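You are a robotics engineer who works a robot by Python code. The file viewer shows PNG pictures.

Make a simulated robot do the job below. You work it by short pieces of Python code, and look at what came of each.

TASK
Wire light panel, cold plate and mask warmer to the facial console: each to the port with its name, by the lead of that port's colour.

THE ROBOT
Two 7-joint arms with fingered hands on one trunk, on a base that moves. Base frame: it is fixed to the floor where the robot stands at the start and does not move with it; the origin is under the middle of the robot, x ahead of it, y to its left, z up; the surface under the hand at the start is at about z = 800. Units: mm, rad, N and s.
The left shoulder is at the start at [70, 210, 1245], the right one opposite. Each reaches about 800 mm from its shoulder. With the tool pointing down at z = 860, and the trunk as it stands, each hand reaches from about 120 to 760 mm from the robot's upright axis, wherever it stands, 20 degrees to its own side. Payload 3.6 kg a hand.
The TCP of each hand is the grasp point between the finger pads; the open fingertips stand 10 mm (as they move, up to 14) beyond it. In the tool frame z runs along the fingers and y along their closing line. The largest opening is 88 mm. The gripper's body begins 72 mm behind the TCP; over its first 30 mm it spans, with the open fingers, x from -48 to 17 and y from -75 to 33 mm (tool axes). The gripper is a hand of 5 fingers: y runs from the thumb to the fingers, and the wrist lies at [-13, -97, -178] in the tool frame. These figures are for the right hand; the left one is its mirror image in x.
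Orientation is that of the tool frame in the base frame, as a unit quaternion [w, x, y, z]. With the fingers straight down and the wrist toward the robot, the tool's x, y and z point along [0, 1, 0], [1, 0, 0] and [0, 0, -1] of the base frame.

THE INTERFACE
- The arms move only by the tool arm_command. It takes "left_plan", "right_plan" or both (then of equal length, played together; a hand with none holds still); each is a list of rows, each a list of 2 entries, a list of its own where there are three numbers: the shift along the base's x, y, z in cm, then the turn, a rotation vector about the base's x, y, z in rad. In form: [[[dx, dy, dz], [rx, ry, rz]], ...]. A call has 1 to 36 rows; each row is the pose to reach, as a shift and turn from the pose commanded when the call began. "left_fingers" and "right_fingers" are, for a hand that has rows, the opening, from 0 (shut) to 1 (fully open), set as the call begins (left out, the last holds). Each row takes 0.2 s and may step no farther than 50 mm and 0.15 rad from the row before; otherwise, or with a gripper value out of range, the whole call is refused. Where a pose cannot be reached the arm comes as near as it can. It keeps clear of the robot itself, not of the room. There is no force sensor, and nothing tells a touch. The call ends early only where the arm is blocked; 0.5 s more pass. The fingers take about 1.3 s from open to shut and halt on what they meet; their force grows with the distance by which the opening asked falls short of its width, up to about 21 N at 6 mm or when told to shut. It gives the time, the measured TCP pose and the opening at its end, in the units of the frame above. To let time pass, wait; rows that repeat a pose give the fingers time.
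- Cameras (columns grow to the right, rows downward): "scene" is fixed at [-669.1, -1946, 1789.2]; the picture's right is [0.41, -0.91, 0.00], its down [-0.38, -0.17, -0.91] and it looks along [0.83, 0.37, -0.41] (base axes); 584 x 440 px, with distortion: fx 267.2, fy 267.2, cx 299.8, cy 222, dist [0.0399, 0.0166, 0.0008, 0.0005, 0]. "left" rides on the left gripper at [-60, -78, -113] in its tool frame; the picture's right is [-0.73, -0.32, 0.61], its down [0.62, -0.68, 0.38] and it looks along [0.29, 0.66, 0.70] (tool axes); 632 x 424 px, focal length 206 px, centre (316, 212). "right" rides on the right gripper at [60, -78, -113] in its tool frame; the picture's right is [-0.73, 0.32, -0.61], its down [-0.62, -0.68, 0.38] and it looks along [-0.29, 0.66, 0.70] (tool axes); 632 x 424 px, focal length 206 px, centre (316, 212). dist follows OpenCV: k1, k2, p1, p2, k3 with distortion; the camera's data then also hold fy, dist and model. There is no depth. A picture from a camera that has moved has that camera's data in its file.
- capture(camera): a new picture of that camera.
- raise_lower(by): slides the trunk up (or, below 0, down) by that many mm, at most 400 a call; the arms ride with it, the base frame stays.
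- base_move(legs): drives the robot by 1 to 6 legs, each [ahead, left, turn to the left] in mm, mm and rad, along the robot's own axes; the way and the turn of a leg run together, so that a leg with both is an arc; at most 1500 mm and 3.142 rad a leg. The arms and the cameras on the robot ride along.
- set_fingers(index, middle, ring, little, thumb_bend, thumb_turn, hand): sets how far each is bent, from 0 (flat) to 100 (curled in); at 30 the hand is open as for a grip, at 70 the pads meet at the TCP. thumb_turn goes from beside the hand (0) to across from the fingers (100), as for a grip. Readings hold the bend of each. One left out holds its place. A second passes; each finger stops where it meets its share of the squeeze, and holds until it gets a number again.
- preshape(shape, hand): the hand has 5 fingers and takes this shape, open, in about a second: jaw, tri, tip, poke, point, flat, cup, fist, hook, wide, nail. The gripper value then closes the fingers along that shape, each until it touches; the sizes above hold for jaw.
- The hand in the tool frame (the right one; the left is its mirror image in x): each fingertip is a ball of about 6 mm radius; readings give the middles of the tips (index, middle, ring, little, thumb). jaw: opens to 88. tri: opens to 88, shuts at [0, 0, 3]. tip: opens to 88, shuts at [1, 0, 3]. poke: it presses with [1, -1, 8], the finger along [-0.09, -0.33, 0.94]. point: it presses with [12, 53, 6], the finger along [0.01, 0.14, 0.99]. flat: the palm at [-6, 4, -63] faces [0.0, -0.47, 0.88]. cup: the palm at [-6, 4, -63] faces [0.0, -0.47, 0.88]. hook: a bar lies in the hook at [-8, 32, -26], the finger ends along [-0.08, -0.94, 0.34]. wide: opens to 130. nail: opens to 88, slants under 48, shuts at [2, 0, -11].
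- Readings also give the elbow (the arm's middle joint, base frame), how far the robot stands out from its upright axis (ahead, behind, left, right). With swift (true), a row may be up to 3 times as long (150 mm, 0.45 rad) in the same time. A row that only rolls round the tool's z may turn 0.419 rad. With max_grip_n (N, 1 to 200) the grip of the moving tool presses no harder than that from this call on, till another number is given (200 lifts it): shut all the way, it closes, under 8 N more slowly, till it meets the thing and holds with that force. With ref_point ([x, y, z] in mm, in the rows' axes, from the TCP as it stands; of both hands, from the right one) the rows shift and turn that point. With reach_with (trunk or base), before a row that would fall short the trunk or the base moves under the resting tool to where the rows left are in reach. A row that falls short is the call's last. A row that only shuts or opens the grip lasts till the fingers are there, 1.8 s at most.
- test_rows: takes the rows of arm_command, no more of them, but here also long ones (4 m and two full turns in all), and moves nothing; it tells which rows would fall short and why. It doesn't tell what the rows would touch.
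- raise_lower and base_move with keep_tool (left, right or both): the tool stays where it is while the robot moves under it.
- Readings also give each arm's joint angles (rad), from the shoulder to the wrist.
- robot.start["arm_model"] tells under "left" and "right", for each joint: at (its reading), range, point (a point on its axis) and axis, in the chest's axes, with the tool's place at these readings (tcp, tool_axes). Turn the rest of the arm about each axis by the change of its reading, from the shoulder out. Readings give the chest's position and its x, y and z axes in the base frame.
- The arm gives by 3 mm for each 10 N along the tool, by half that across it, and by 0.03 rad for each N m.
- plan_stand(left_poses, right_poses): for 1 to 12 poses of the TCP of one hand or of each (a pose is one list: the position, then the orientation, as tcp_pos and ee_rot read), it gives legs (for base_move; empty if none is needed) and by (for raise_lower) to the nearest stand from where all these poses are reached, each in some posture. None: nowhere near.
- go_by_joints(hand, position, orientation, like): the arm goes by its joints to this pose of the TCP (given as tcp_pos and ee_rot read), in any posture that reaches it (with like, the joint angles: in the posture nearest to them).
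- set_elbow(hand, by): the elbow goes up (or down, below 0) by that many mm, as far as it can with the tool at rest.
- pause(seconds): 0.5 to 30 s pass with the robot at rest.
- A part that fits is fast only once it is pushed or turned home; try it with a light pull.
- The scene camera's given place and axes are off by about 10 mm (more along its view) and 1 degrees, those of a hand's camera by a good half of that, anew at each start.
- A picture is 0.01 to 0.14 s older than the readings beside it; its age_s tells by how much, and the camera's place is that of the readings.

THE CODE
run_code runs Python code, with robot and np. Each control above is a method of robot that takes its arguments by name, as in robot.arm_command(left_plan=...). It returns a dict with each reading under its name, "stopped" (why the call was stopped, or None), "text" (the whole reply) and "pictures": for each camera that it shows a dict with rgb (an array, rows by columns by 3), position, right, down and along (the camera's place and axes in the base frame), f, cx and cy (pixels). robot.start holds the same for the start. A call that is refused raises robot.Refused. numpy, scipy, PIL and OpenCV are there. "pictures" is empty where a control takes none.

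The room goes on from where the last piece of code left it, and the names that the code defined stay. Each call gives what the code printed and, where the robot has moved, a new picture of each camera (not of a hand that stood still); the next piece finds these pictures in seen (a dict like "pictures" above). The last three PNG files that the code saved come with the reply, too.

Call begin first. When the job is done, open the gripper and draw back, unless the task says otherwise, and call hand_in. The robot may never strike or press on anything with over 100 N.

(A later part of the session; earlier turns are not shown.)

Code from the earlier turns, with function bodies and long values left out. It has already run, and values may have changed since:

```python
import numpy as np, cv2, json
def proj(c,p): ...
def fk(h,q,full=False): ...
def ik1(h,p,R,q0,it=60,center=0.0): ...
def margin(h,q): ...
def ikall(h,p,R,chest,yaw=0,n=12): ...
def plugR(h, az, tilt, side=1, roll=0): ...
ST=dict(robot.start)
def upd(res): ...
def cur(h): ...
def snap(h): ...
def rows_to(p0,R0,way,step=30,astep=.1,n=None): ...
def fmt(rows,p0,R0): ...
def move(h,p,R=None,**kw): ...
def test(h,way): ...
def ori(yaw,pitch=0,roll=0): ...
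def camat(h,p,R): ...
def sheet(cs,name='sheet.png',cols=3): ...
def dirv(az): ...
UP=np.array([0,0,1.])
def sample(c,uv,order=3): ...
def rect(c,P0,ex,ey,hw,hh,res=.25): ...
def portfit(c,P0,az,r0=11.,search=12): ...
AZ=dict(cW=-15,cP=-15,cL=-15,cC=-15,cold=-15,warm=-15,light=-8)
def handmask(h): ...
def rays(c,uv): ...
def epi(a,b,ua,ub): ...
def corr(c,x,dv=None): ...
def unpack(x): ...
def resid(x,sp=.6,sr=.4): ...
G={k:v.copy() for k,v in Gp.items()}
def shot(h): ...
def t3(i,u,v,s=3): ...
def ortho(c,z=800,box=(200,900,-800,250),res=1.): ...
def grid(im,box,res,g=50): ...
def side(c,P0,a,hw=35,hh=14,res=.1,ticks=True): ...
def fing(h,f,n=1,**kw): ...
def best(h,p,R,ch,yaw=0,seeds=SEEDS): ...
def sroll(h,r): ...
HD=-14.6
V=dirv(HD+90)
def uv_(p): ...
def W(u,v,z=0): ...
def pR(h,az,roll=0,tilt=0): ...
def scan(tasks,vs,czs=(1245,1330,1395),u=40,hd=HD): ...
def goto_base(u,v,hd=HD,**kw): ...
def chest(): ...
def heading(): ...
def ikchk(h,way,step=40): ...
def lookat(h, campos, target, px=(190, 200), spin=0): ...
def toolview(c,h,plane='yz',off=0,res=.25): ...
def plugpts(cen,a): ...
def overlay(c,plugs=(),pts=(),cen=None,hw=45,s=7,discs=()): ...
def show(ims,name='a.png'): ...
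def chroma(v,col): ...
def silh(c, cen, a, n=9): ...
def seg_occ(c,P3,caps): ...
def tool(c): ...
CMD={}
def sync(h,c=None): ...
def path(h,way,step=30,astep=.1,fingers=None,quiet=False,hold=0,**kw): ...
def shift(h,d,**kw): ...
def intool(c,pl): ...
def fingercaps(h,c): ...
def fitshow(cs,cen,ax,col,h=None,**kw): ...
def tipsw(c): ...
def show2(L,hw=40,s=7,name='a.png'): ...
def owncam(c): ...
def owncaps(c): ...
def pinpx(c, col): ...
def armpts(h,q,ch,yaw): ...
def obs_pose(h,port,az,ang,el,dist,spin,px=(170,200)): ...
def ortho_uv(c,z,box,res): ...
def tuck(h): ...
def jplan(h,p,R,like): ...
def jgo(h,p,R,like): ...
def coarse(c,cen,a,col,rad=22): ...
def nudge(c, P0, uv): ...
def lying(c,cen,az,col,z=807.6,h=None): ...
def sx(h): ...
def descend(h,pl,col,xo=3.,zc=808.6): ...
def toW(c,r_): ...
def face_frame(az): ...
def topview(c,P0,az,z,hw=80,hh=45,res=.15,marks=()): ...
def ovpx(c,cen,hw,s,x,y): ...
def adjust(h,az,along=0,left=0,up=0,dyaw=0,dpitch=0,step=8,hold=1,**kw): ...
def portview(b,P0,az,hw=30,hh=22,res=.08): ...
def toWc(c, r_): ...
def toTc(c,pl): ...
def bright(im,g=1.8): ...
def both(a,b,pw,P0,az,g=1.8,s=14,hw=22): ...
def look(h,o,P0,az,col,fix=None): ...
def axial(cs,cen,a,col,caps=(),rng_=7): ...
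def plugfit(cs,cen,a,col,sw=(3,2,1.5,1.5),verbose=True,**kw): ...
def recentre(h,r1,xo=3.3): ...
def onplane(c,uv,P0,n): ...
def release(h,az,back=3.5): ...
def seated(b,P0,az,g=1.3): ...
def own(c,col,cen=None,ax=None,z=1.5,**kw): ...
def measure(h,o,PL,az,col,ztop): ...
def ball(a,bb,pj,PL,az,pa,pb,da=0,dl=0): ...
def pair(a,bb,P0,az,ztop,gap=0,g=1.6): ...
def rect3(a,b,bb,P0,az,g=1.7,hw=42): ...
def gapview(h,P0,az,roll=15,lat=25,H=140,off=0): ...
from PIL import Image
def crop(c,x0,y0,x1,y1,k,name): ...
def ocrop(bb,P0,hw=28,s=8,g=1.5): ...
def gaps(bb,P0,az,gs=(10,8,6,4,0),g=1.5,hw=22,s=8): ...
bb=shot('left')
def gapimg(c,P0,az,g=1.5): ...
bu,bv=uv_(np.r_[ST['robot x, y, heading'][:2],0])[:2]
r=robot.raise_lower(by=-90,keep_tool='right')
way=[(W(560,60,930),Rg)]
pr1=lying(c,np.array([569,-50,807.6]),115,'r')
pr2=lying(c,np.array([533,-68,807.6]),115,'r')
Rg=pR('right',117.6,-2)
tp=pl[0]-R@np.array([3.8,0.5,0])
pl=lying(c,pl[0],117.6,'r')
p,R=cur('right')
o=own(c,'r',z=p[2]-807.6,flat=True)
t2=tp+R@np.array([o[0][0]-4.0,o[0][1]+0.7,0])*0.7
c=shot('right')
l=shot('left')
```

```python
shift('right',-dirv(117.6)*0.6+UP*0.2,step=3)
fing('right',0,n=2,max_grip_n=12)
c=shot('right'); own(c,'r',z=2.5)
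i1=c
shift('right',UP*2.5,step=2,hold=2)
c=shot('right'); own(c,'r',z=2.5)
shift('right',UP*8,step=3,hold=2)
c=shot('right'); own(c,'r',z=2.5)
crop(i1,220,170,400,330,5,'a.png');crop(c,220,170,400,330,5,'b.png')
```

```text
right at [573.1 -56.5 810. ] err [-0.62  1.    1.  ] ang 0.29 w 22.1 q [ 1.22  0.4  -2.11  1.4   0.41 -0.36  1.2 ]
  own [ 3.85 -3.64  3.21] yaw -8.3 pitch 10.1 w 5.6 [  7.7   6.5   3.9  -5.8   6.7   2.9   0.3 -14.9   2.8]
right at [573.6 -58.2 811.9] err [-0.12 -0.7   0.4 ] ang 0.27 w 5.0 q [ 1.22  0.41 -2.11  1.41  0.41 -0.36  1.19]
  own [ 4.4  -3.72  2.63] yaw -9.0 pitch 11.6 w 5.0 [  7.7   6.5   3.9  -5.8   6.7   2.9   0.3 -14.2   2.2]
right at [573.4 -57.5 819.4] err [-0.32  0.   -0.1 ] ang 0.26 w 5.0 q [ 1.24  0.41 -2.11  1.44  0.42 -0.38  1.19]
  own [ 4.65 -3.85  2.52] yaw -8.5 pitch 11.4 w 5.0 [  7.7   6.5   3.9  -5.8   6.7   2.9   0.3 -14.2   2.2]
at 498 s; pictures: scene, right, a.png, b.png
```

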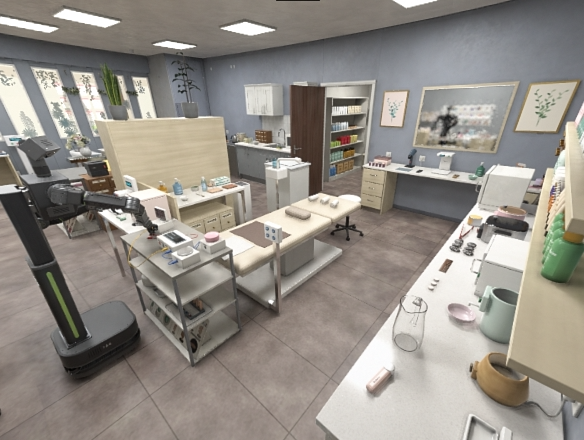

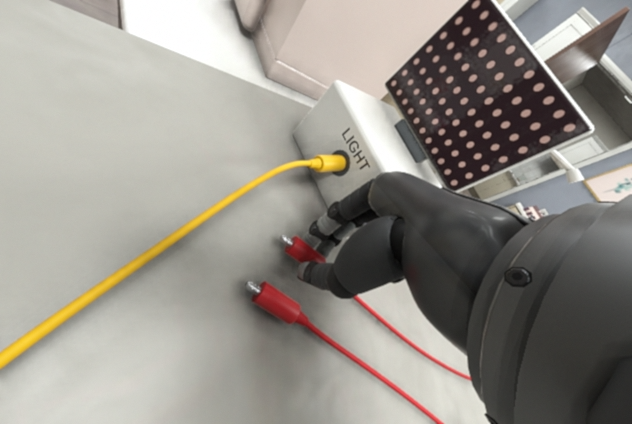

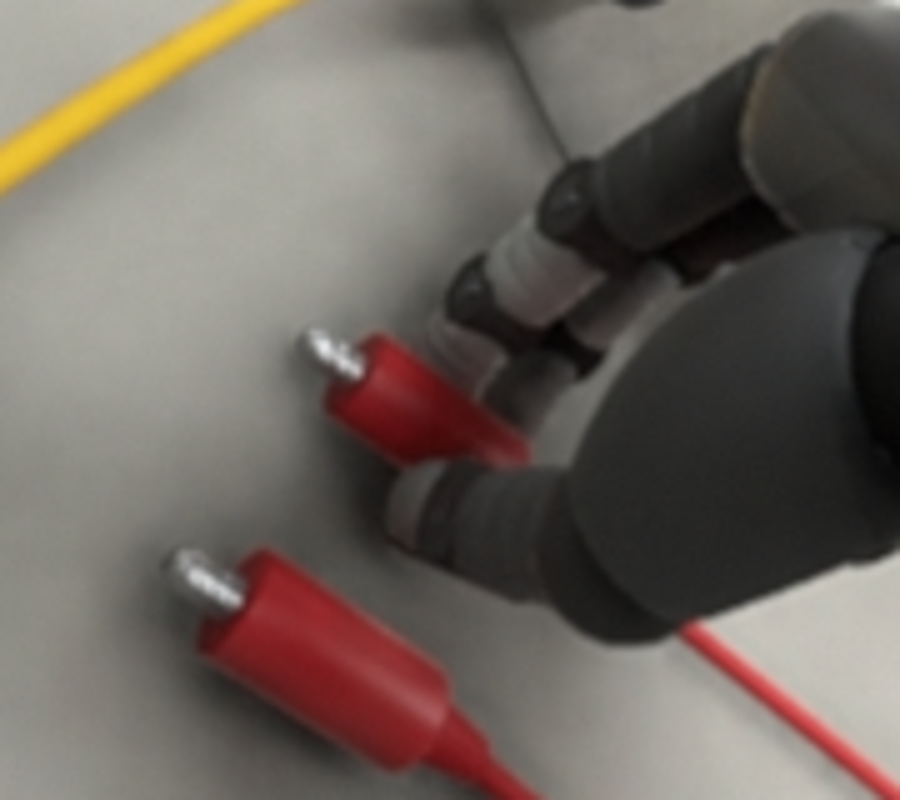

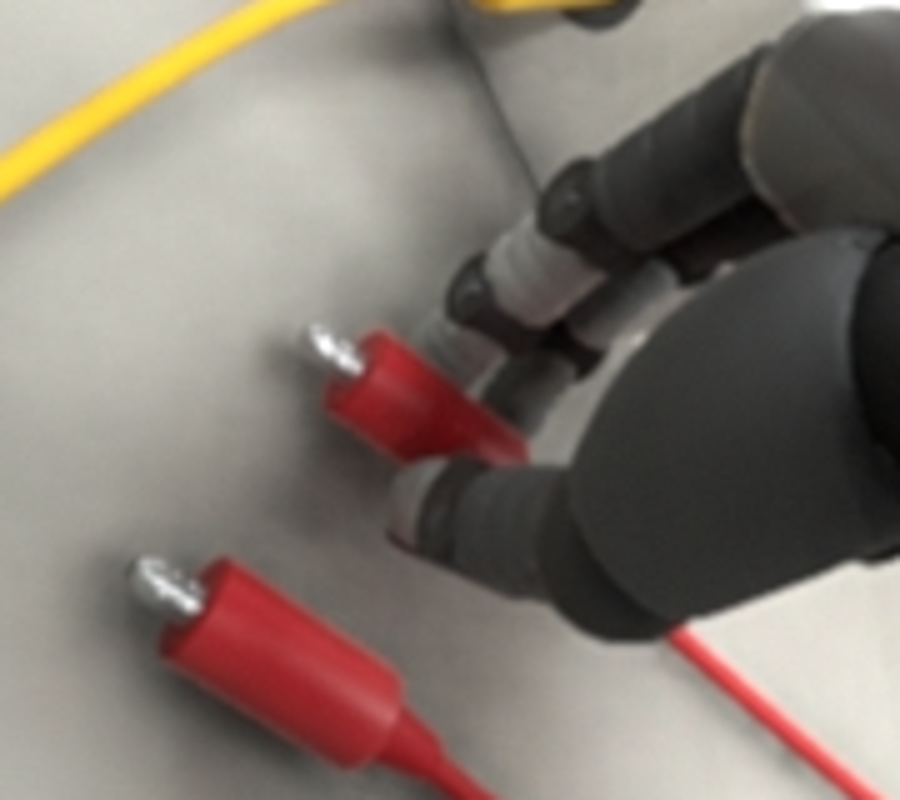

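```python
p,R=cur('right')
path('right',[(p-dirv(27.6)*6+UP*15,Rg),(p-dirv(27.6)*8-V*25+UP*45,Rg)],step=10)
c=shot('right'); l=shot('left'); own(c,'r',z=2.5)
p,R=cur('right')
print(proj(l,p))
try:
    o=plugfit([c,l],p+R@np.array([4,-3,2.5]),R@np.array([1,0,0.]),'r')
    print('tool',R.T@(o[0]-p),R.T@o[1])
except Exception as e: print(e)
crop(l,500,0,632,160,6,'b.png')
```

```text
right at [560.5 -85.9 864.7] err [ 0.49 -0.5   0.3 ] ang 0.18 w 5.0 q [ 1.39  0.54 -2.17  1.64  0.46 -0.4   1.2 ]
  own [ 4.78 -3.49  2.57] yaw -9.4 pitch 12.2 w 5.0 [  7.7   6.5   3.9  -5.8   6.7   2.9   0.3 -14.2   2.2]
[662.75  64.49]
plug [557.18 -84.24 859.65] az 126.0 el 9.7 n 19 rms 0.14 bias 0.02 
tool [ 3.01 -2.35  4.97] [ 0.98 -0.14 -0.17]
at 500 s; pictures: scene, right, b.png
```

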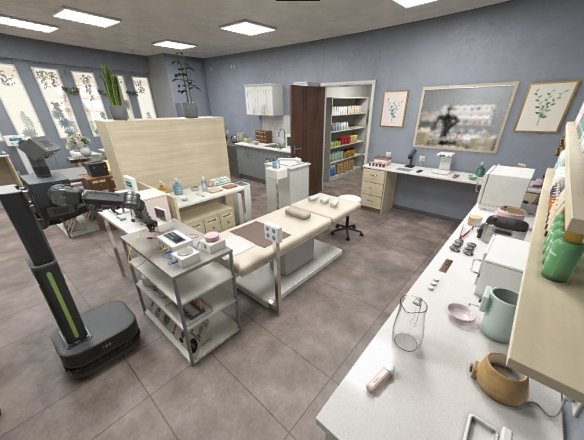

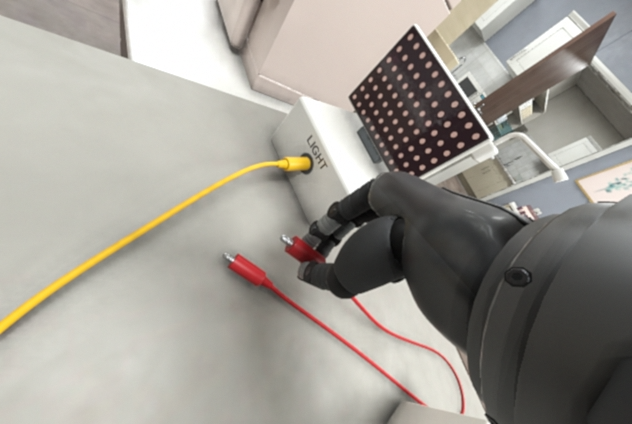

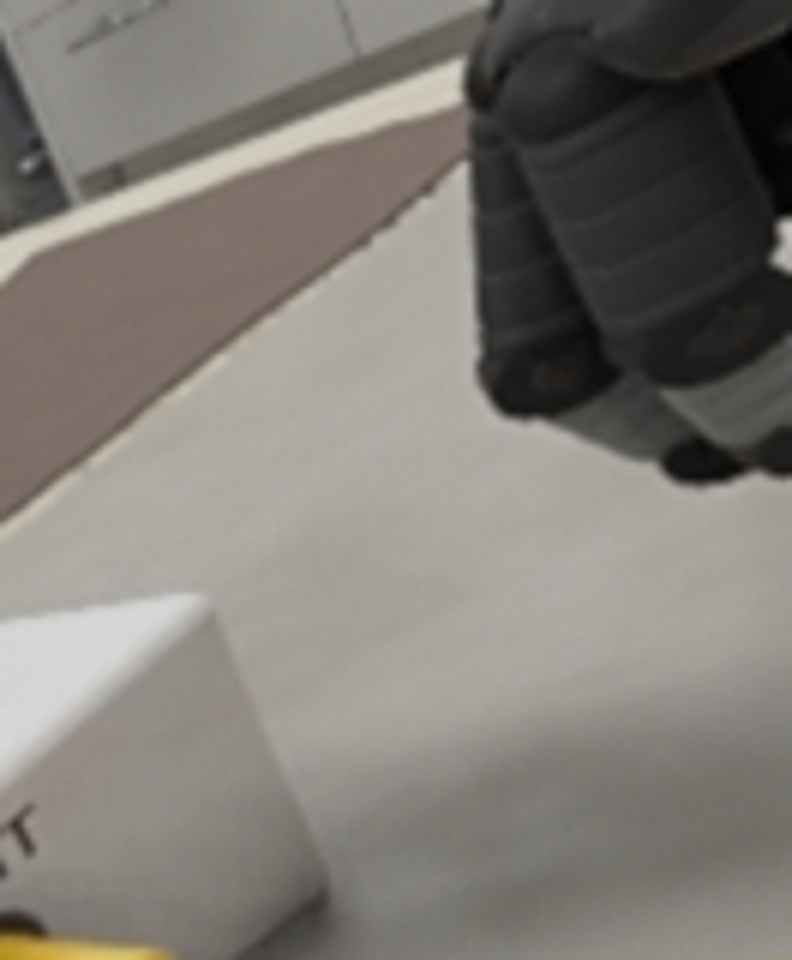

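```python
path('right',[(W(600,20,900),pR('right',110,0)),(W(660,-25,930),pR('right',100,0)),(W(720,-40,932),pR('right',91,0))],step=15)
c=shot('right'); l=shot('left'); own(c,'r',z=2.5)
p,R=cur('right')
print(proj(l,p))
try:
    o=plugfit([c,l],p+R@np.array([4,-3,2.5]),R@np.array([1,0,0.]),'r')
    print('tool',R.T@(o[0]-p),R.T@o[1])
except Exception as e: print(e)
crop(l,500,0,632,160,6,'b.png')
```

```text
right at [ 687.7 -219.4  931.9] err [ 1.03  0.8  -0.1 ] ang 0.21 w 5.0 q [ 1.5   0.47 -2.12  1.15  1.27 -0.45  0.73]
  own [ 4.04 -3.42  2.61] yaw -2.5 pitch 5.1 w 5.0 [  7.7   6.5   3.9  -8.3   6.7   4.5   0.3 -14.2   2.2]
[555.79 -20.79]
plug [ 686.93 -216.01  926.26] az 98.3 el 11.0 n 19 rms 0.27 bias 0.02 
tool [ 3.41 -0.71  5.64] [ 0.97 -0.12 -0.19]
at 504 s; pictures: scene, right, b.png
```

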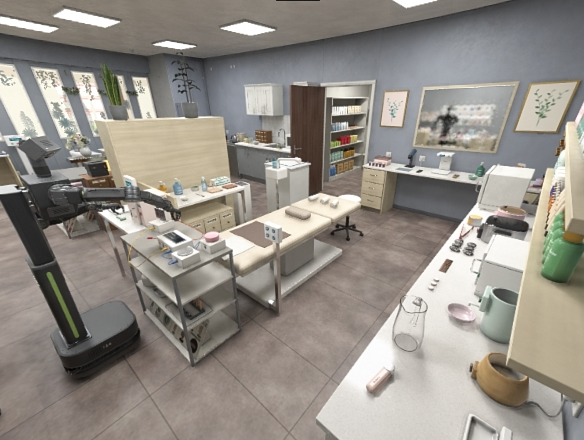

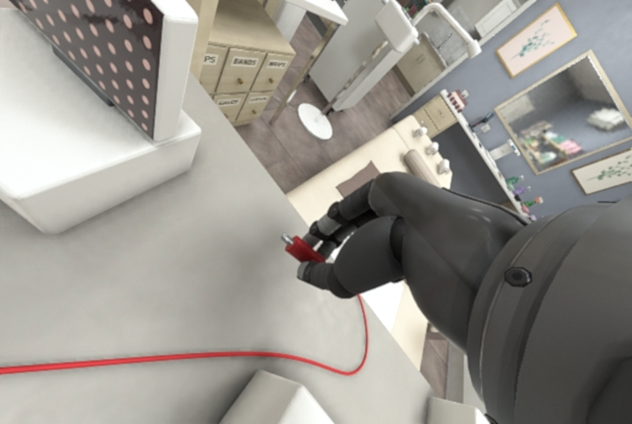

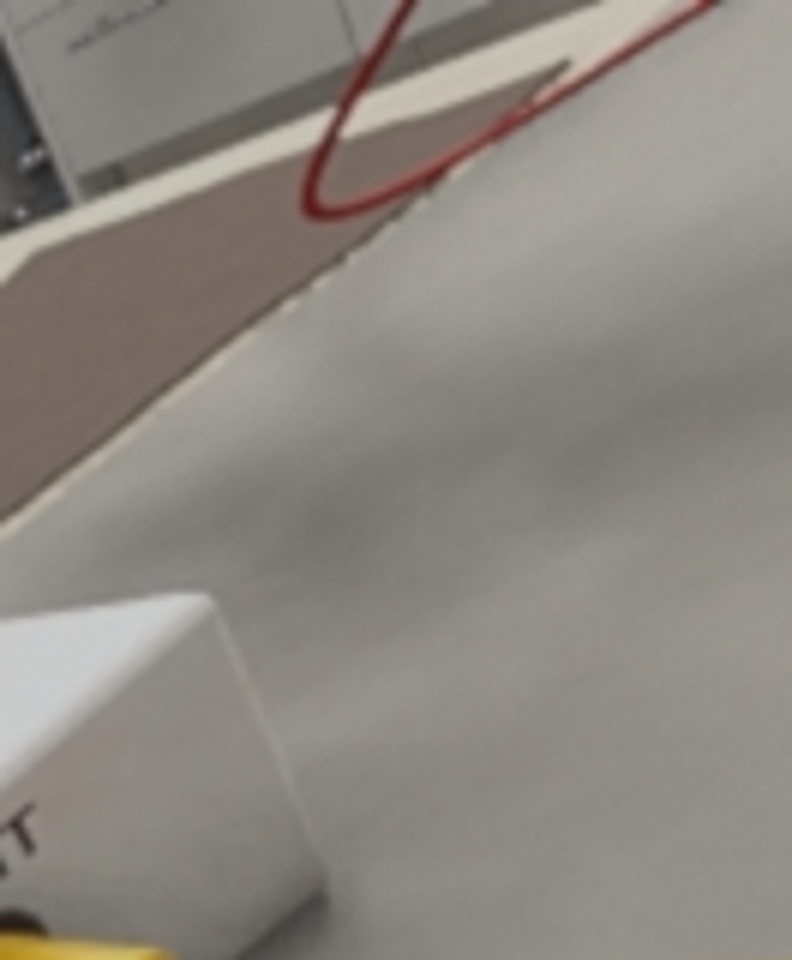

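```python
shift('right',UP*8,step=8)
r=goto_base(58,-205); CMD.clear()
print(uv_(cur('left')[0]),uv_(cur('right')[0]),ST['chest position'],ST['right_joint angles'])
c=shot('right'); own(c,'r',z=2.5)
az=AZ['warm']; PL=G['warm'].copy(); d,l_=face_frame(az)
for roll in (10,18,25):
    way=[(W(690,-400,940),pR('right',60,roll*0.3)),(W(665,-435,935),pR('right',25,roll*0.7)),(W(655,-457,925),pR('right',az,roll)),(W(655,-457,843),pR('right',az,roll)),(W(688,-457,843),pR('right',az,roll))]
    print(roll,ikchk('right',way)); test('right',way)
```

```text
right at [ 687.2 -219.1  938.7] err [ 0.53  1.1  -1.3 ] ang 0.47 w 5.0 q [ 1.51  0.48 -2.12  1.16  1.28 -0.46  0.73]
base [  61.34 -214.05] -13.6 out [707.0, 267.0, 368.0, 411.0]
[472.28  12.97 969.6 ] [ 726.15 -366.18  938.8 ] [8.3, -224.1, 1294.5] [1.515, 0.475, -2.114, 1.162, 1.279, -0.463, 0.728]
  own [ 3.5  -3.63  2.54] yaw -0.6 pitch 3.0 w 3.4 [  7.7   6.5   3.9  -8.3   6.7   4.5   0.3 -14.2   2.2]
10 (np.float64(0.0), np.float64(0.16), array([ 1.14,  0.1 , -1.75,  0.28,  1.18, -1.26,  1.98]))
every row is in reach
right fingertips at the last pose, as now bent (base frame): [[557.0, -621.0, 839.0], [541.0, -616.0, 839.0], [529.0, -613.0, 899.0], [520.0, -611.0, 903.0], [554.0, -599.0, 844.0]]
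18 (np.float64(0.0), np.float64(0.19), array([ 1.16,  0.22, -1.72,  0.44,  1.27, -1.22,  1.97]))
every row is in reach
right fingertips at the last pose, as now bent (base frame): [[557.0, -620.0, 838.0], [541.0, -616.0, 838.0], [527.0, -620.0, 898.0], [517.0, -618.0, 901.0], [554.0, -599.0, 846.0]]
25 (np.float64(0.0), np.float64(0.23), array([ 1.16,  0.28, -1.66,  0.47,  1.35, -1.18,  1.9 ]))
every row is in reach
right fingertips at the last pose, as now bent (base frame): [[558.0, -619.0, 838.0], [541.0, -615.0, 838.0], [526.0, -626.0, 896.0], [516.0, -625.0, 899.0], [554.0, -599.0, 847.0]]
at 508 s; pictures: scene, right, left
```

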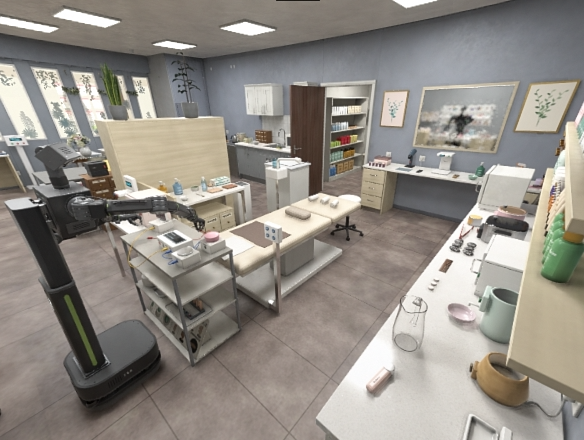

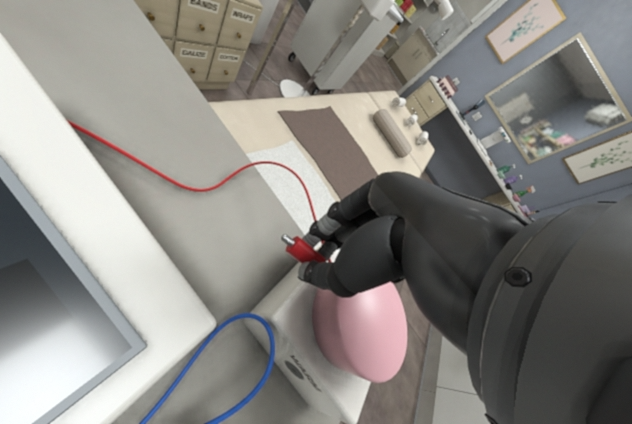

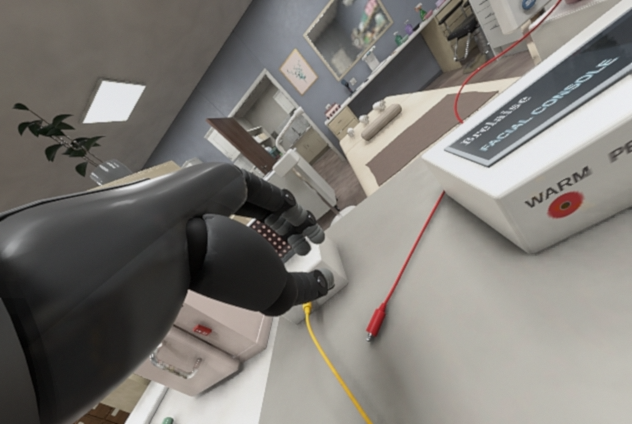

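```python
roll=22
way=[(W(660,-370,935),pR('right',85,0)),(W(590,-380,930),pR('right',65,8)),(W(560,-400,930),pR('right',35,18))]
print(ikchk('right',way)); test('right',way)
path('right',way,step=15)
c=shot('right'); own(c,'r',z=2.5)
Image.fromarray(c['rgb']).resize((1264,848),Image.LANCZOS).save('r.png')
way=[(W(590,-440,928),pR('right',10,roll)),(W(640,-457,925),pR('right',az,roll))]
print(ikchk('right',way)); test('right',way)
```

```text
(np.float64(0.0), np.float64(0.15), array([ 1.42,  0.76, -1.91,  1.77,  1.02, -1.26,  1.92]))
every row is in reach
right fingertips at the last pose, as now bent (base frame): [[451.0, -525.0, 925.0], [437.0, -535.0, 925.0], [432.0, -548.0, 985.0], [425.0, -555.0, 988.0], [433.0, -514.0, 933.0]]
right at [ 441.2 -525.4  929.5] err [ 0.11  2.84 -0.5 ] ang 0.18 w 4.1 q [ 1.47  0.73 -1.98  1.77  1.04 -1.23  1.94]
  own [ 5.   -4.2   2.36] yaw -13.7 pitch 15.9 w 4.1 [  8.2   5.1   2.9  -6.2   8.1   4.5  -1.1 -13.6   2.6]
(np.float64(0.0), np.float64(0.13), array([ 1.45,  0.61, -1.96,  1.23,  1.42, -1.28,  2.3 ]))
every row is in reach
right fingertips at the last pose, as now bent (base frame): [[512.0, -610.0, 922.0], [497.0, -608.0, 920.0], [480.0, -614.0, 979.0], [470.0, -613.0, 983.0], [507.0, -590.0, 929.0]]
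at 512 s; pictures: scene, right, r.png
```

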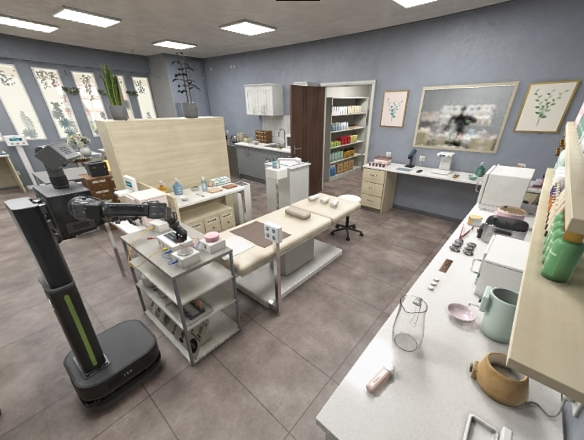

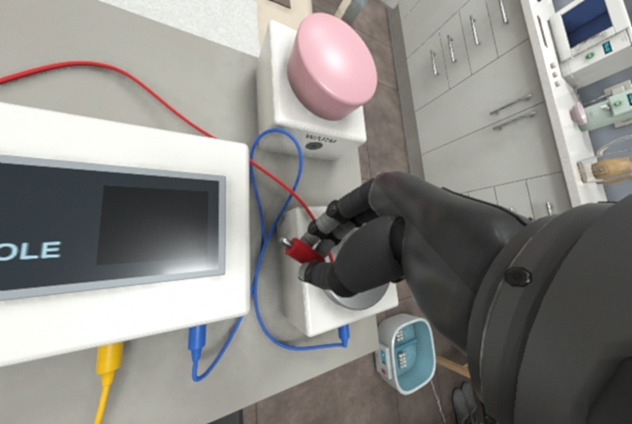

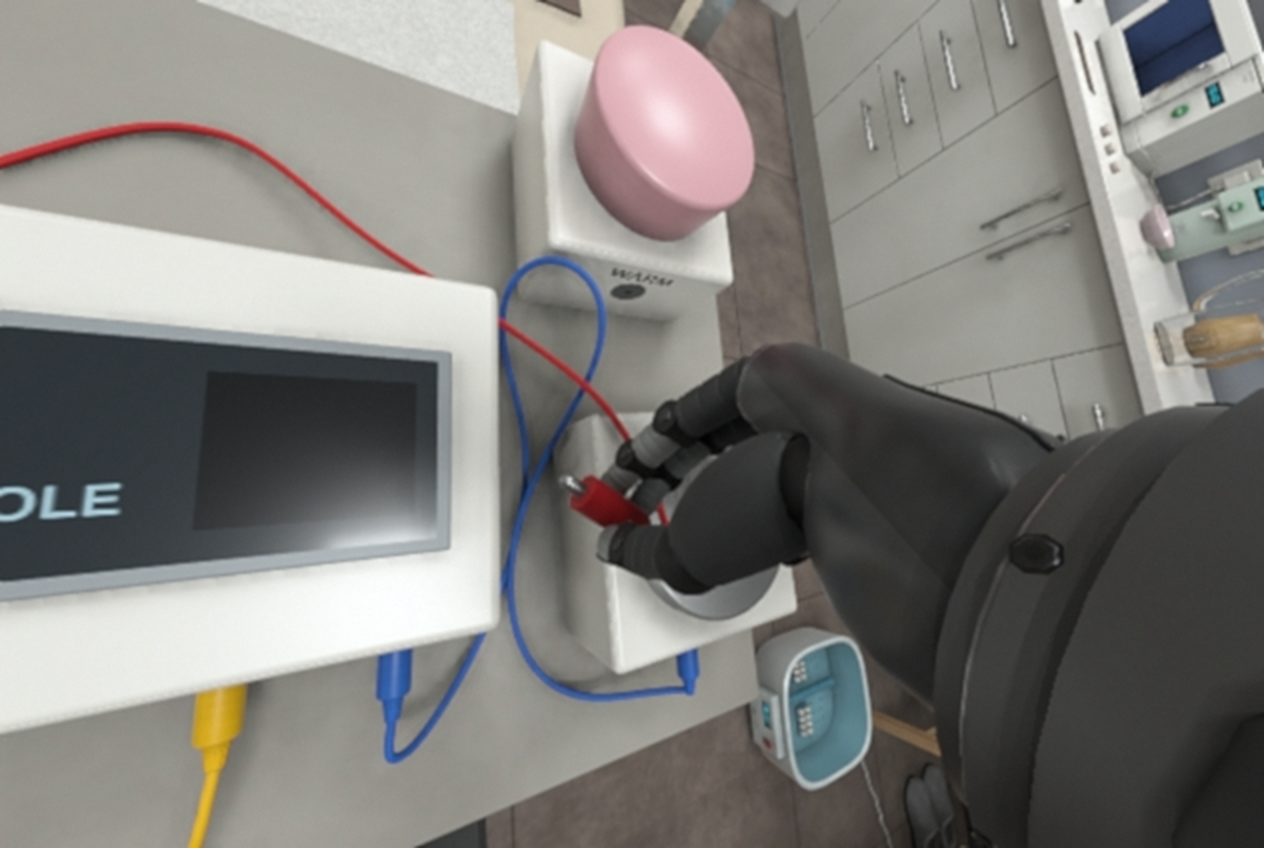

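```python
path('right',way,step=15)
for ang,el,dist in [(-55,33,270),(-50,30,280),(-45,32,280)]:
    po,Ro=obs_pose('left',PL,az,ang,el,dist,35)
    print(uv_(po), uv_(po+Ro@np.array([-60,-78,-113])), uv_(po+Ro@np.array([13,-97,-178])))
    print(ikchk('left',[(po+UP*40+V*100,Ro),(po,Ro)]))
po,Ro=obs_pose('left',PL,az,-52,32,275,35)
test('left',[(po+UP*40+V*100,Ro),(po,Ro)])
```

```text
right at [ 505.6 -602.4  926.2] err [1.46 1.17 1.2 ] ang 0.06 w 4.4 q [ 1.47  0.6  -1.97  1.24  1.43 -1.28  2.31]
[ 704.15 -311.02  941.56] [ 567.79 -269.48  987.74] [ 577.76 -182.58 1035.32]
(np.float64(0.0), np.float64(0.46), array([ 0.78,  0.06, -1.03,  1.  ,  0.6 , -0.22,  0.01]))
[ 682.71 -300.15  940.39] [ 541.81 -268.9   980.68] [ 542.65 -179.6  1024.74]
(np.float64(0.0), np.float64(0.46), array([ 0.59,  0.06, -0.86,  1.18,  0.21, -0.28,  0.23]))
[ 671.61 -304.39  944.83] [ 529.55 -286.6   989.06] [ 523.71 -198.7  1035.49]
(np.float64(0.0), np.float64(0.43), array([ 0.54,  0.03, -0.83,  1.27, -0.06, -0.42,  0.43]))
every row is in reach
left fingertips at the last pose, as now bent (base frame): [[596.0, -486.0, 948.0], [607.0, -478.0, 949.0], [591.0, -433.0, 978.0], [597.0, -425.0, 982.0], [588.0, -461.0, 931.0]]
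at 515 s; pictures: scene, right
```

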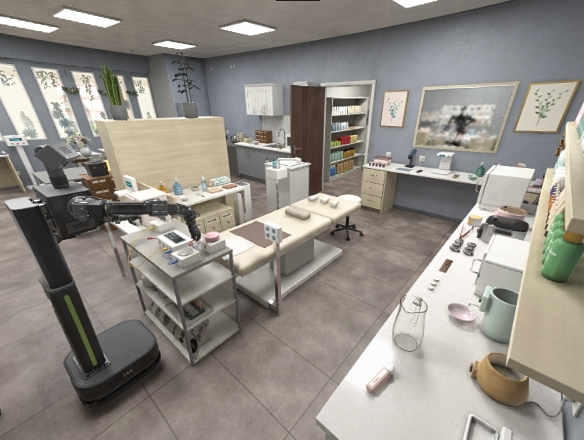

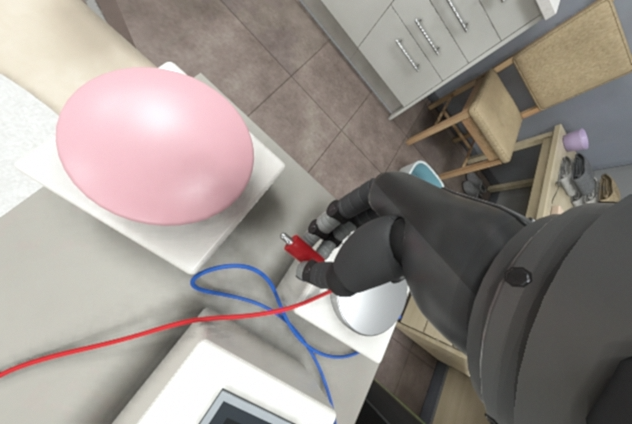

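```python
path('left',[(W(560,-80,1000),ori(HD-5,30)),(po+UP*40+V*100,Ro),(po,Ro)],step=35)
c=shot('right'); l=shot('left')
p,R=cur('right')
print(proj(l,p))
o=plugfit([c,l],p+R@np.array([4,-3,2.5]),R@np.array([1,0,0.]),'r')
print('tool',R.T@(o[0]-p),R.T@o[1])
print(portfit(l,PL,az),PL)
Image.fromarray(l['rgb']).resize((1264,848),Image.LANCZOS).save('l.png')
show([overlay(c,plugs=[o[:2]],cen=o[0]),overlay(l,plugs=[o[:2]],cen=o[0])])
```

```text
left at [ 594.4 -472.   940.6] err [ 1.01 -1.22 -1.58] ang 0.13 w 17.4 q [ 0.62  0.03 -0.81  1.15  0.43 -0.32 -0.04]
[474.43 106.22]
plug [ 509.26 -598.17  926.41] az -13.7 el 4.6 n 35 rms 0.40 bias -0.09 
tool [ 1.91 -4.8   1.49] [ 1.   -0.06 -0.06]
{'uv': array([470.53, 201.84]), 'P': array([ 557.1 , -619.85,  837.77]), 'r': np.float64(12.059803081972378), 'sc': np.float32(0.7811516), 'rms': np.float64(0.5651858833925819)} [ 557.86 -617.09  840.68]
at 518 s; pictures: scene, left, l.png, a.png
```

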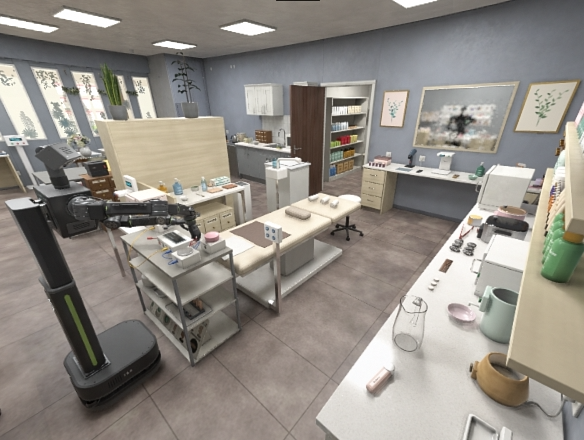

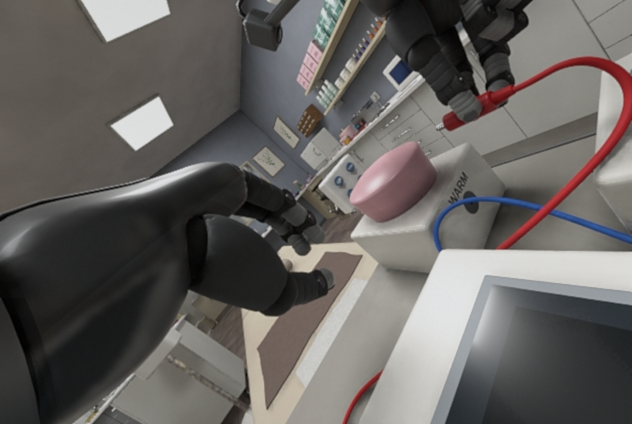

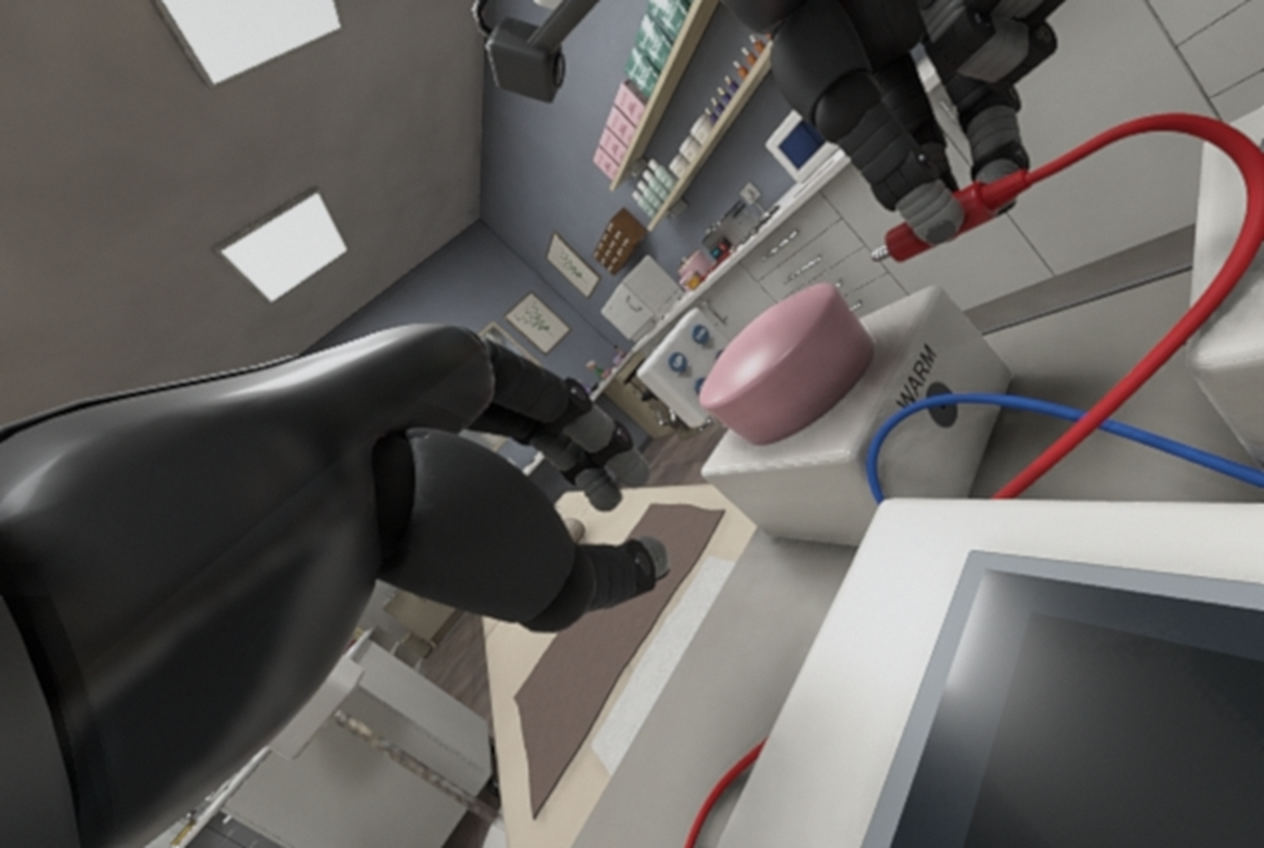

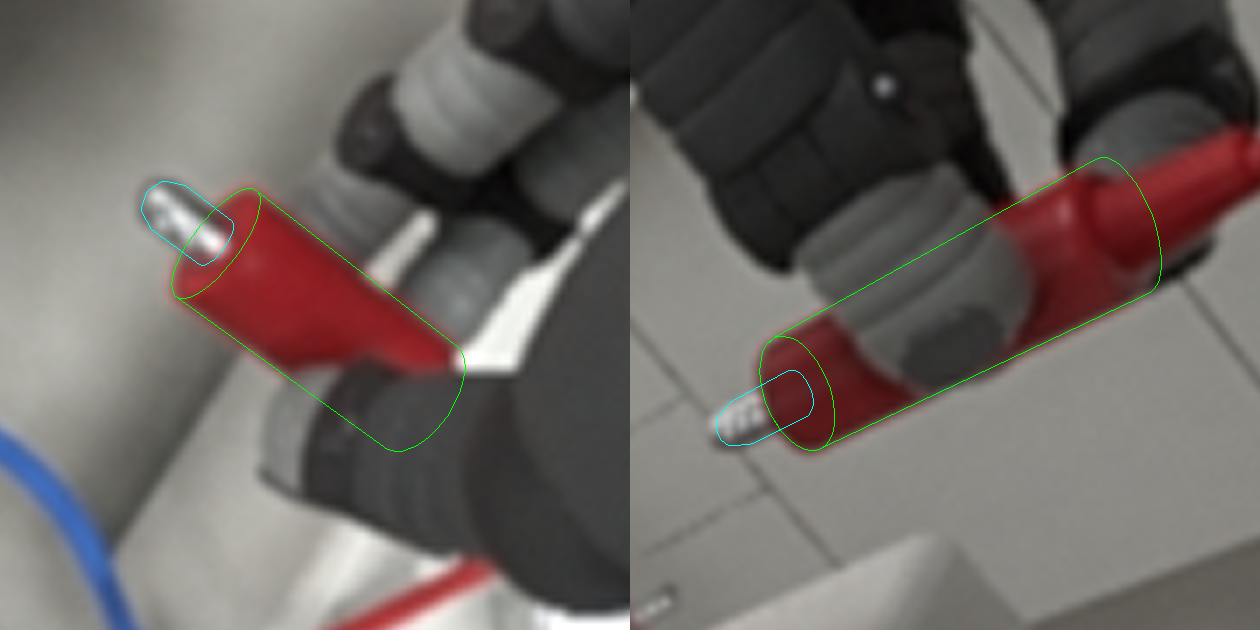

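```python
from scipy.spatial.transform import Rotation as Rot
adjust('right',az,dyaw=-1.0,dpitch=-3.0,step=8)
Ri=CMD['right'][1].copy()
pin_t=np.array([3.5,-4.0,2.0])+25*np.array([1,-0.05,-0.05])
tcp=PL-d*12-Ri@pin_t
print(uv_(tcp))
path('right',[(tcp+UP*80,Ri),(tcp+UP*35,Ri)],step=12)
c=shot('right'); l=shot('left')
Image.fromarray(l['rgb']).resize((1264,848),Image.LANCZOS).save('l.png')
```

```text
right at [ 505.2 -602.1  928.1] err [0.88 1.01 1.63] ang 0.1 w 4.5 q [ 1.5   0.57 -2.01  1.19  1.51 -1.31  2.28]
[ 654.73 -460.7   840.91]
right at [ 517.9 -607.5  876.8] err [0.44 3.36 0.89] ang 0.33 w 4.5 q [ 1.39  0.45 -2.05  0.95  1.56 -1.21  2.18]
at 521 s; pictures: scene, right, l.png
```

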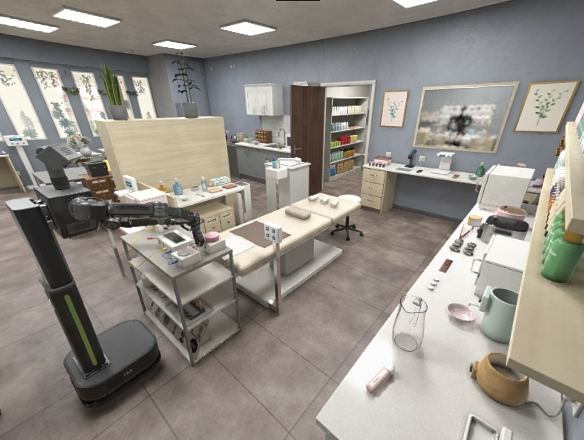

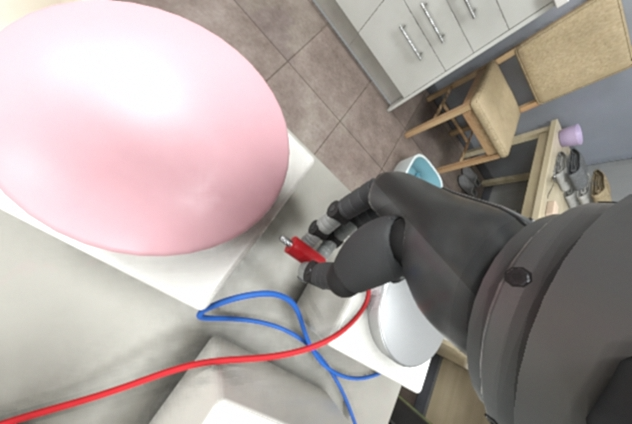

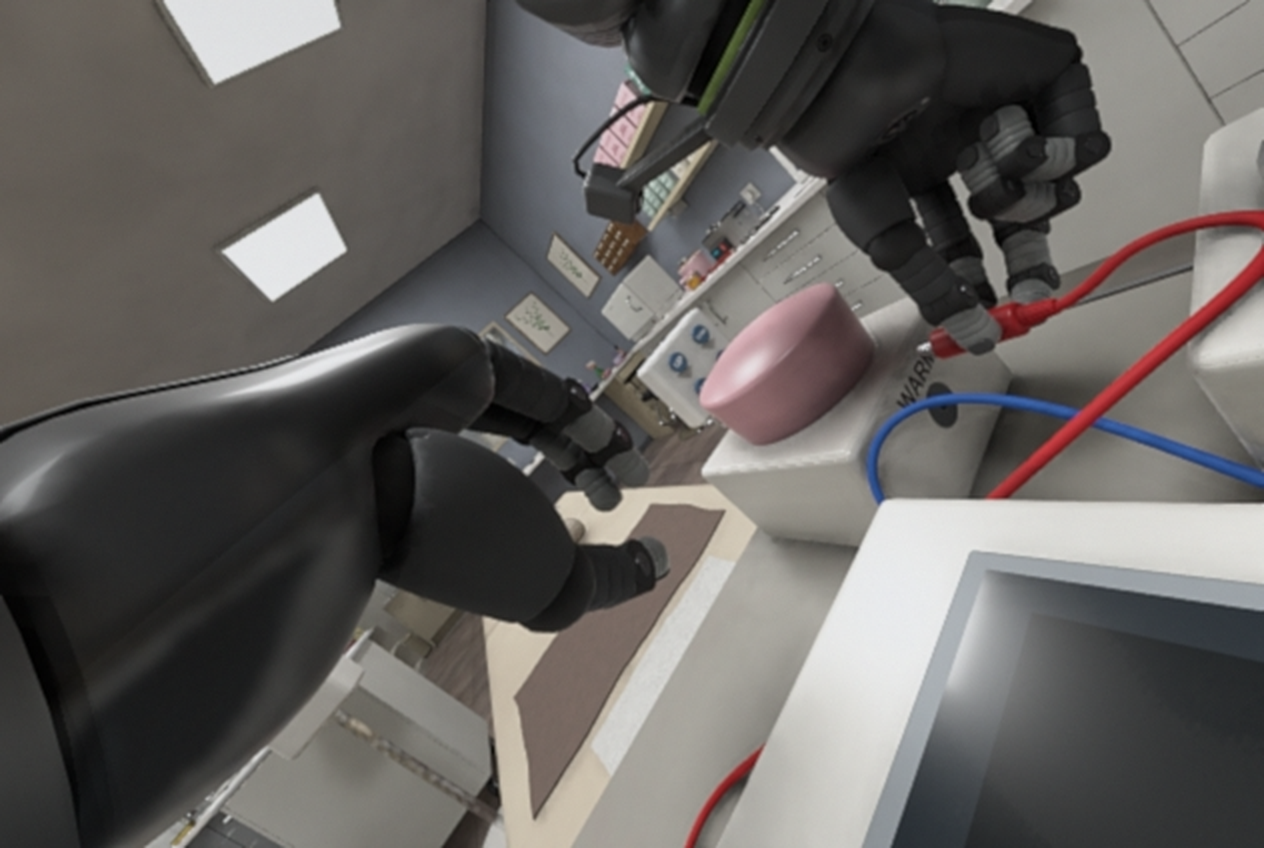

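```python
def ray(c,x,y):
    r=c['along']+c['right']*(x-c['cx'])/c['f']+c['down']*(y-c['cy'])/c['f']; return r/np.linalg.norm(r)
A=c['rgb'].astype(int); blue=(A[...,2]-A[...,0]>60)
for x,y in [(437,232),(441,214),(452,204),(470,199.5),(500,200),(530,205),(560,215),(600,229)]:
    rr=ray(l,x,y); hits=[]
    for t in np.arange(120,280,1.0):
        P=l['position']+rr*t; u,v=proj(c,P)
        if 0<=u<631 and 0<=v<423 and blue[int(round(v)),int(round(u))]: hits.append(t)
    groups=[g for g in np.split(np.array(hits),np.where(np.diff(hits)>1.5)[0]+1) if len(g)]
    print((x,y),[np.round(uv_(l['position']+rr*g.mean())) for g in groups])
```

```text
(437, 232) [array([ 685., -391.,  869.]), array([ 690., -395.,  865.])]
(441, 214) [array([ 677., -399.,  881.]), array([ 684., -407.,  874.])]
(452, 204) [array([ 666., -403.,  885.]), array([ 675., -414.,  876.])]
(470, 199.5) [array([ 655., -406.,  884.]), array([ 665., -419.,  873.])]
(500, 200) [array([ 639., -406.,  878.]), array([ 649., -422.,  864.])]
(530, 205) [array([ 627., -404.,  871.]), array([ 636., -421.,  856.])]
(560, 215) [array([ 618., -403.,  862.]), array([ 625., -418.,  847.])]
(600, 229) [array([ 607., -400.,  851.]), array([ 610., -407.,  843.]), array([ 612., -413.,  837.]), array([ 614., -418.,  831.])]
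at 521 s; pictures: none, as the robot has not moved
```

```python
po,Ro=obs_pose('left',PL,az,-56,22,290,35)
for nm,q in [('tcp',[0,0,0]),('cam',[-60,-78,-113]),('wrist',[13,-97,-178]),('thumbtip',[0,-22,8]),('thumbbase',[0,-57,-50]),('body',[0,-75,-90]),('body2',[48,-75,-90]),('little',[48,0,-50])]:
    print(nm,uv_(po+Ro@np.array(q,float)))
test('left',[(po,Ro)])
```

```text
tcp [ 687.1  -281.38  925.2 ]
cam [ 547.77 -231.81  949.32]
wrist [ 554.94 -138.53  983.41]
thumbtip [ 680.17 -274.2   904.03]
thumbbase [ 632.46 -229.02  920.52]
body [ 602.66 -200.93  936.23]
body2 [ 635.83 -166.24  937.12]
little [ 694.35 -222.82  961.57]
every row is in reach
left fingertips at the last pose, as now bent (base frame): [[594.0, -458.0, 935.0], [606.0, -451.0, 935.0], [591.0, -401.0, 956.0], [597.0, -393.0, 959.0], [589.0, -436.0, 914.0]]
at 521 s; pictures: scene
```

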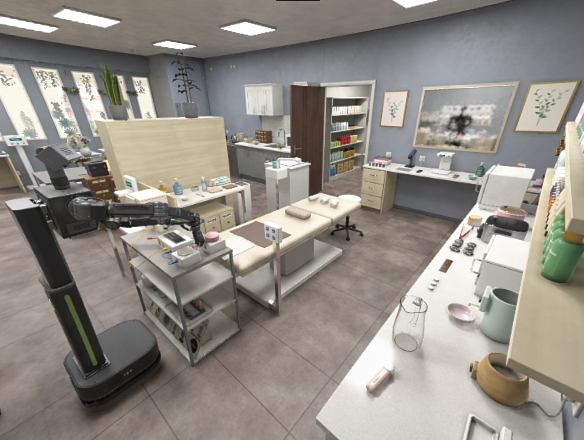

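```python
move('left',po,Ro,step=15,hold=1)
l=shot('left'); pf=portfit(l,PL,az); print(pf['P']-PL,pf['r'],pf['rms'])
path('right',[(tcp+UP*18,Ri),(tcp+UP*1,Ri)],step=8,hold=2)
a,bb,pj=measure('right','left',PL,az,'r',870)
Image.fromarray(bb['rgb']).resize((1264,848),Image.LANCZOS).save('l.png')
```

```text
left at [ 594.3 -445.5  925.6] err [ 0.31 -0.01  0.4 ] ang 0.21 w 17.4 q [ 0.71  0.21 -1.11  1.09  0.73  0.08 -0.01]
[-0.9  -3.27 -0.22] 11.118639280155909 1.3948052804146618
right at [ 518.2 -608.8  841.5] err [ 0.74  2.06 -0.41] ang 0.33 w 4.4 q [ 1.31  0.38 -2.07  0.8   1.59 -1.15  2.12]
  own [ 4.65 -4.29  1.99] yaw -4.8 pitch 5.4 w 4.4 [  7.3   7.    4.4  -8.5   7.4   3.5   0.2 -13.4   2.7]
port [-0.91 -3.32 -0.32] 11.09 1.46
Traceback (most recent call last):
  File "code157", line 4, in <module>
    a,bb,pj=measure('right','left',PL,az,'r',870)
            ~~~~~~~^^^^^^^^^^^^^^^^^^^^^^^^^^^^^^
  File "code99", line 8, in measure
    f=portfit(b,PL,az,search=8);print('port',f['P']-PL,round(f['r'],2),round(f['rms'],2));bb=nudge(b,PL,f['uv'])
                                                                                             ~~~~~^^^^^^^^^^^^^^
  File "code45", line 12, in nudge
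    o,d=ray(c,*uv);e=(P0-o)-d*((P0-o)@d);c=dict(c);c['position']=o+e;return c
    ^^^
ValueError: too many values to unpack (expected 2)
at 525 s; pictures: scene, right, left
```

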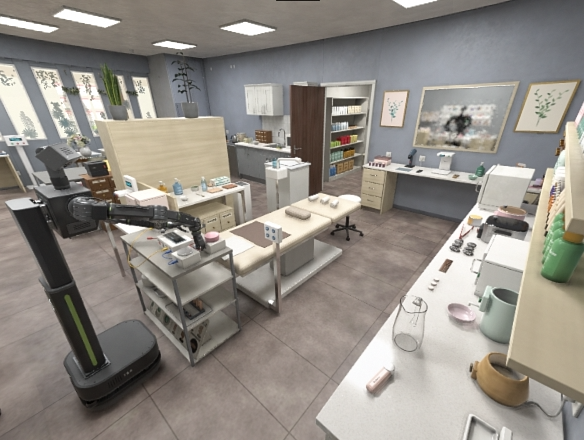

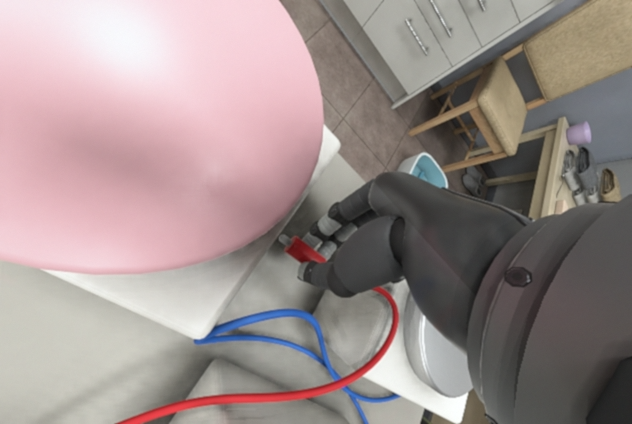

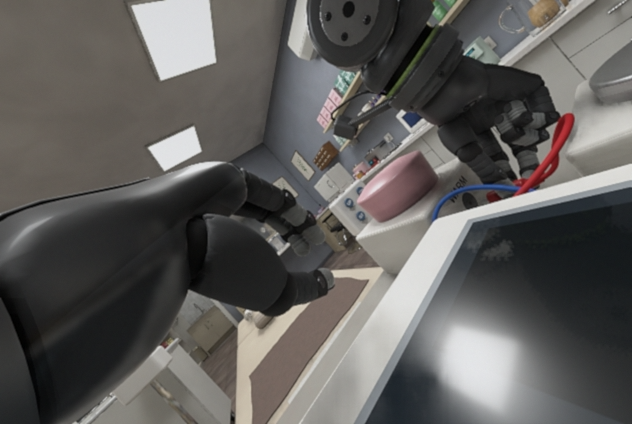

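```python
def ray(c,x,y):
    r=c['along']+c['right']*(x-c['cx'])/c['f']+c['down']*(y-c['cy'])/c['f']; return np.array(c['position'],float), r/np.linalg.norm(r)
l=shot('left')
o_,d_=ray(l,470,200); print(proj(l,o_+200*d_))
crop(l,420,150,560,240,9,'b.png')
po,Ro=obs_pose('left',PL,az,-56,25.5,280,35)
move('left',po,Ro,step=15,hold=1)
l=shot('left'); pf=portfit(l,PL,az); print(pf['P']-PL,pf['r'],pf['rms'])
crop(l,420,150,560,240,9,'c.png')
```

```text
[470. 200.]
left at [ 598.4 -458.2  930.1] err [-0.23  1.    0.15] ang 0.19 w 17.4 q [ 0.73  0.17 -1.09  1.07  0.71 -0.02 -0.02]
[-0.76 -2.77 -1.37] 12.11728110491235 0.9146557226986809
at 527 s; pictures: scene, left, b.png, c.png
```

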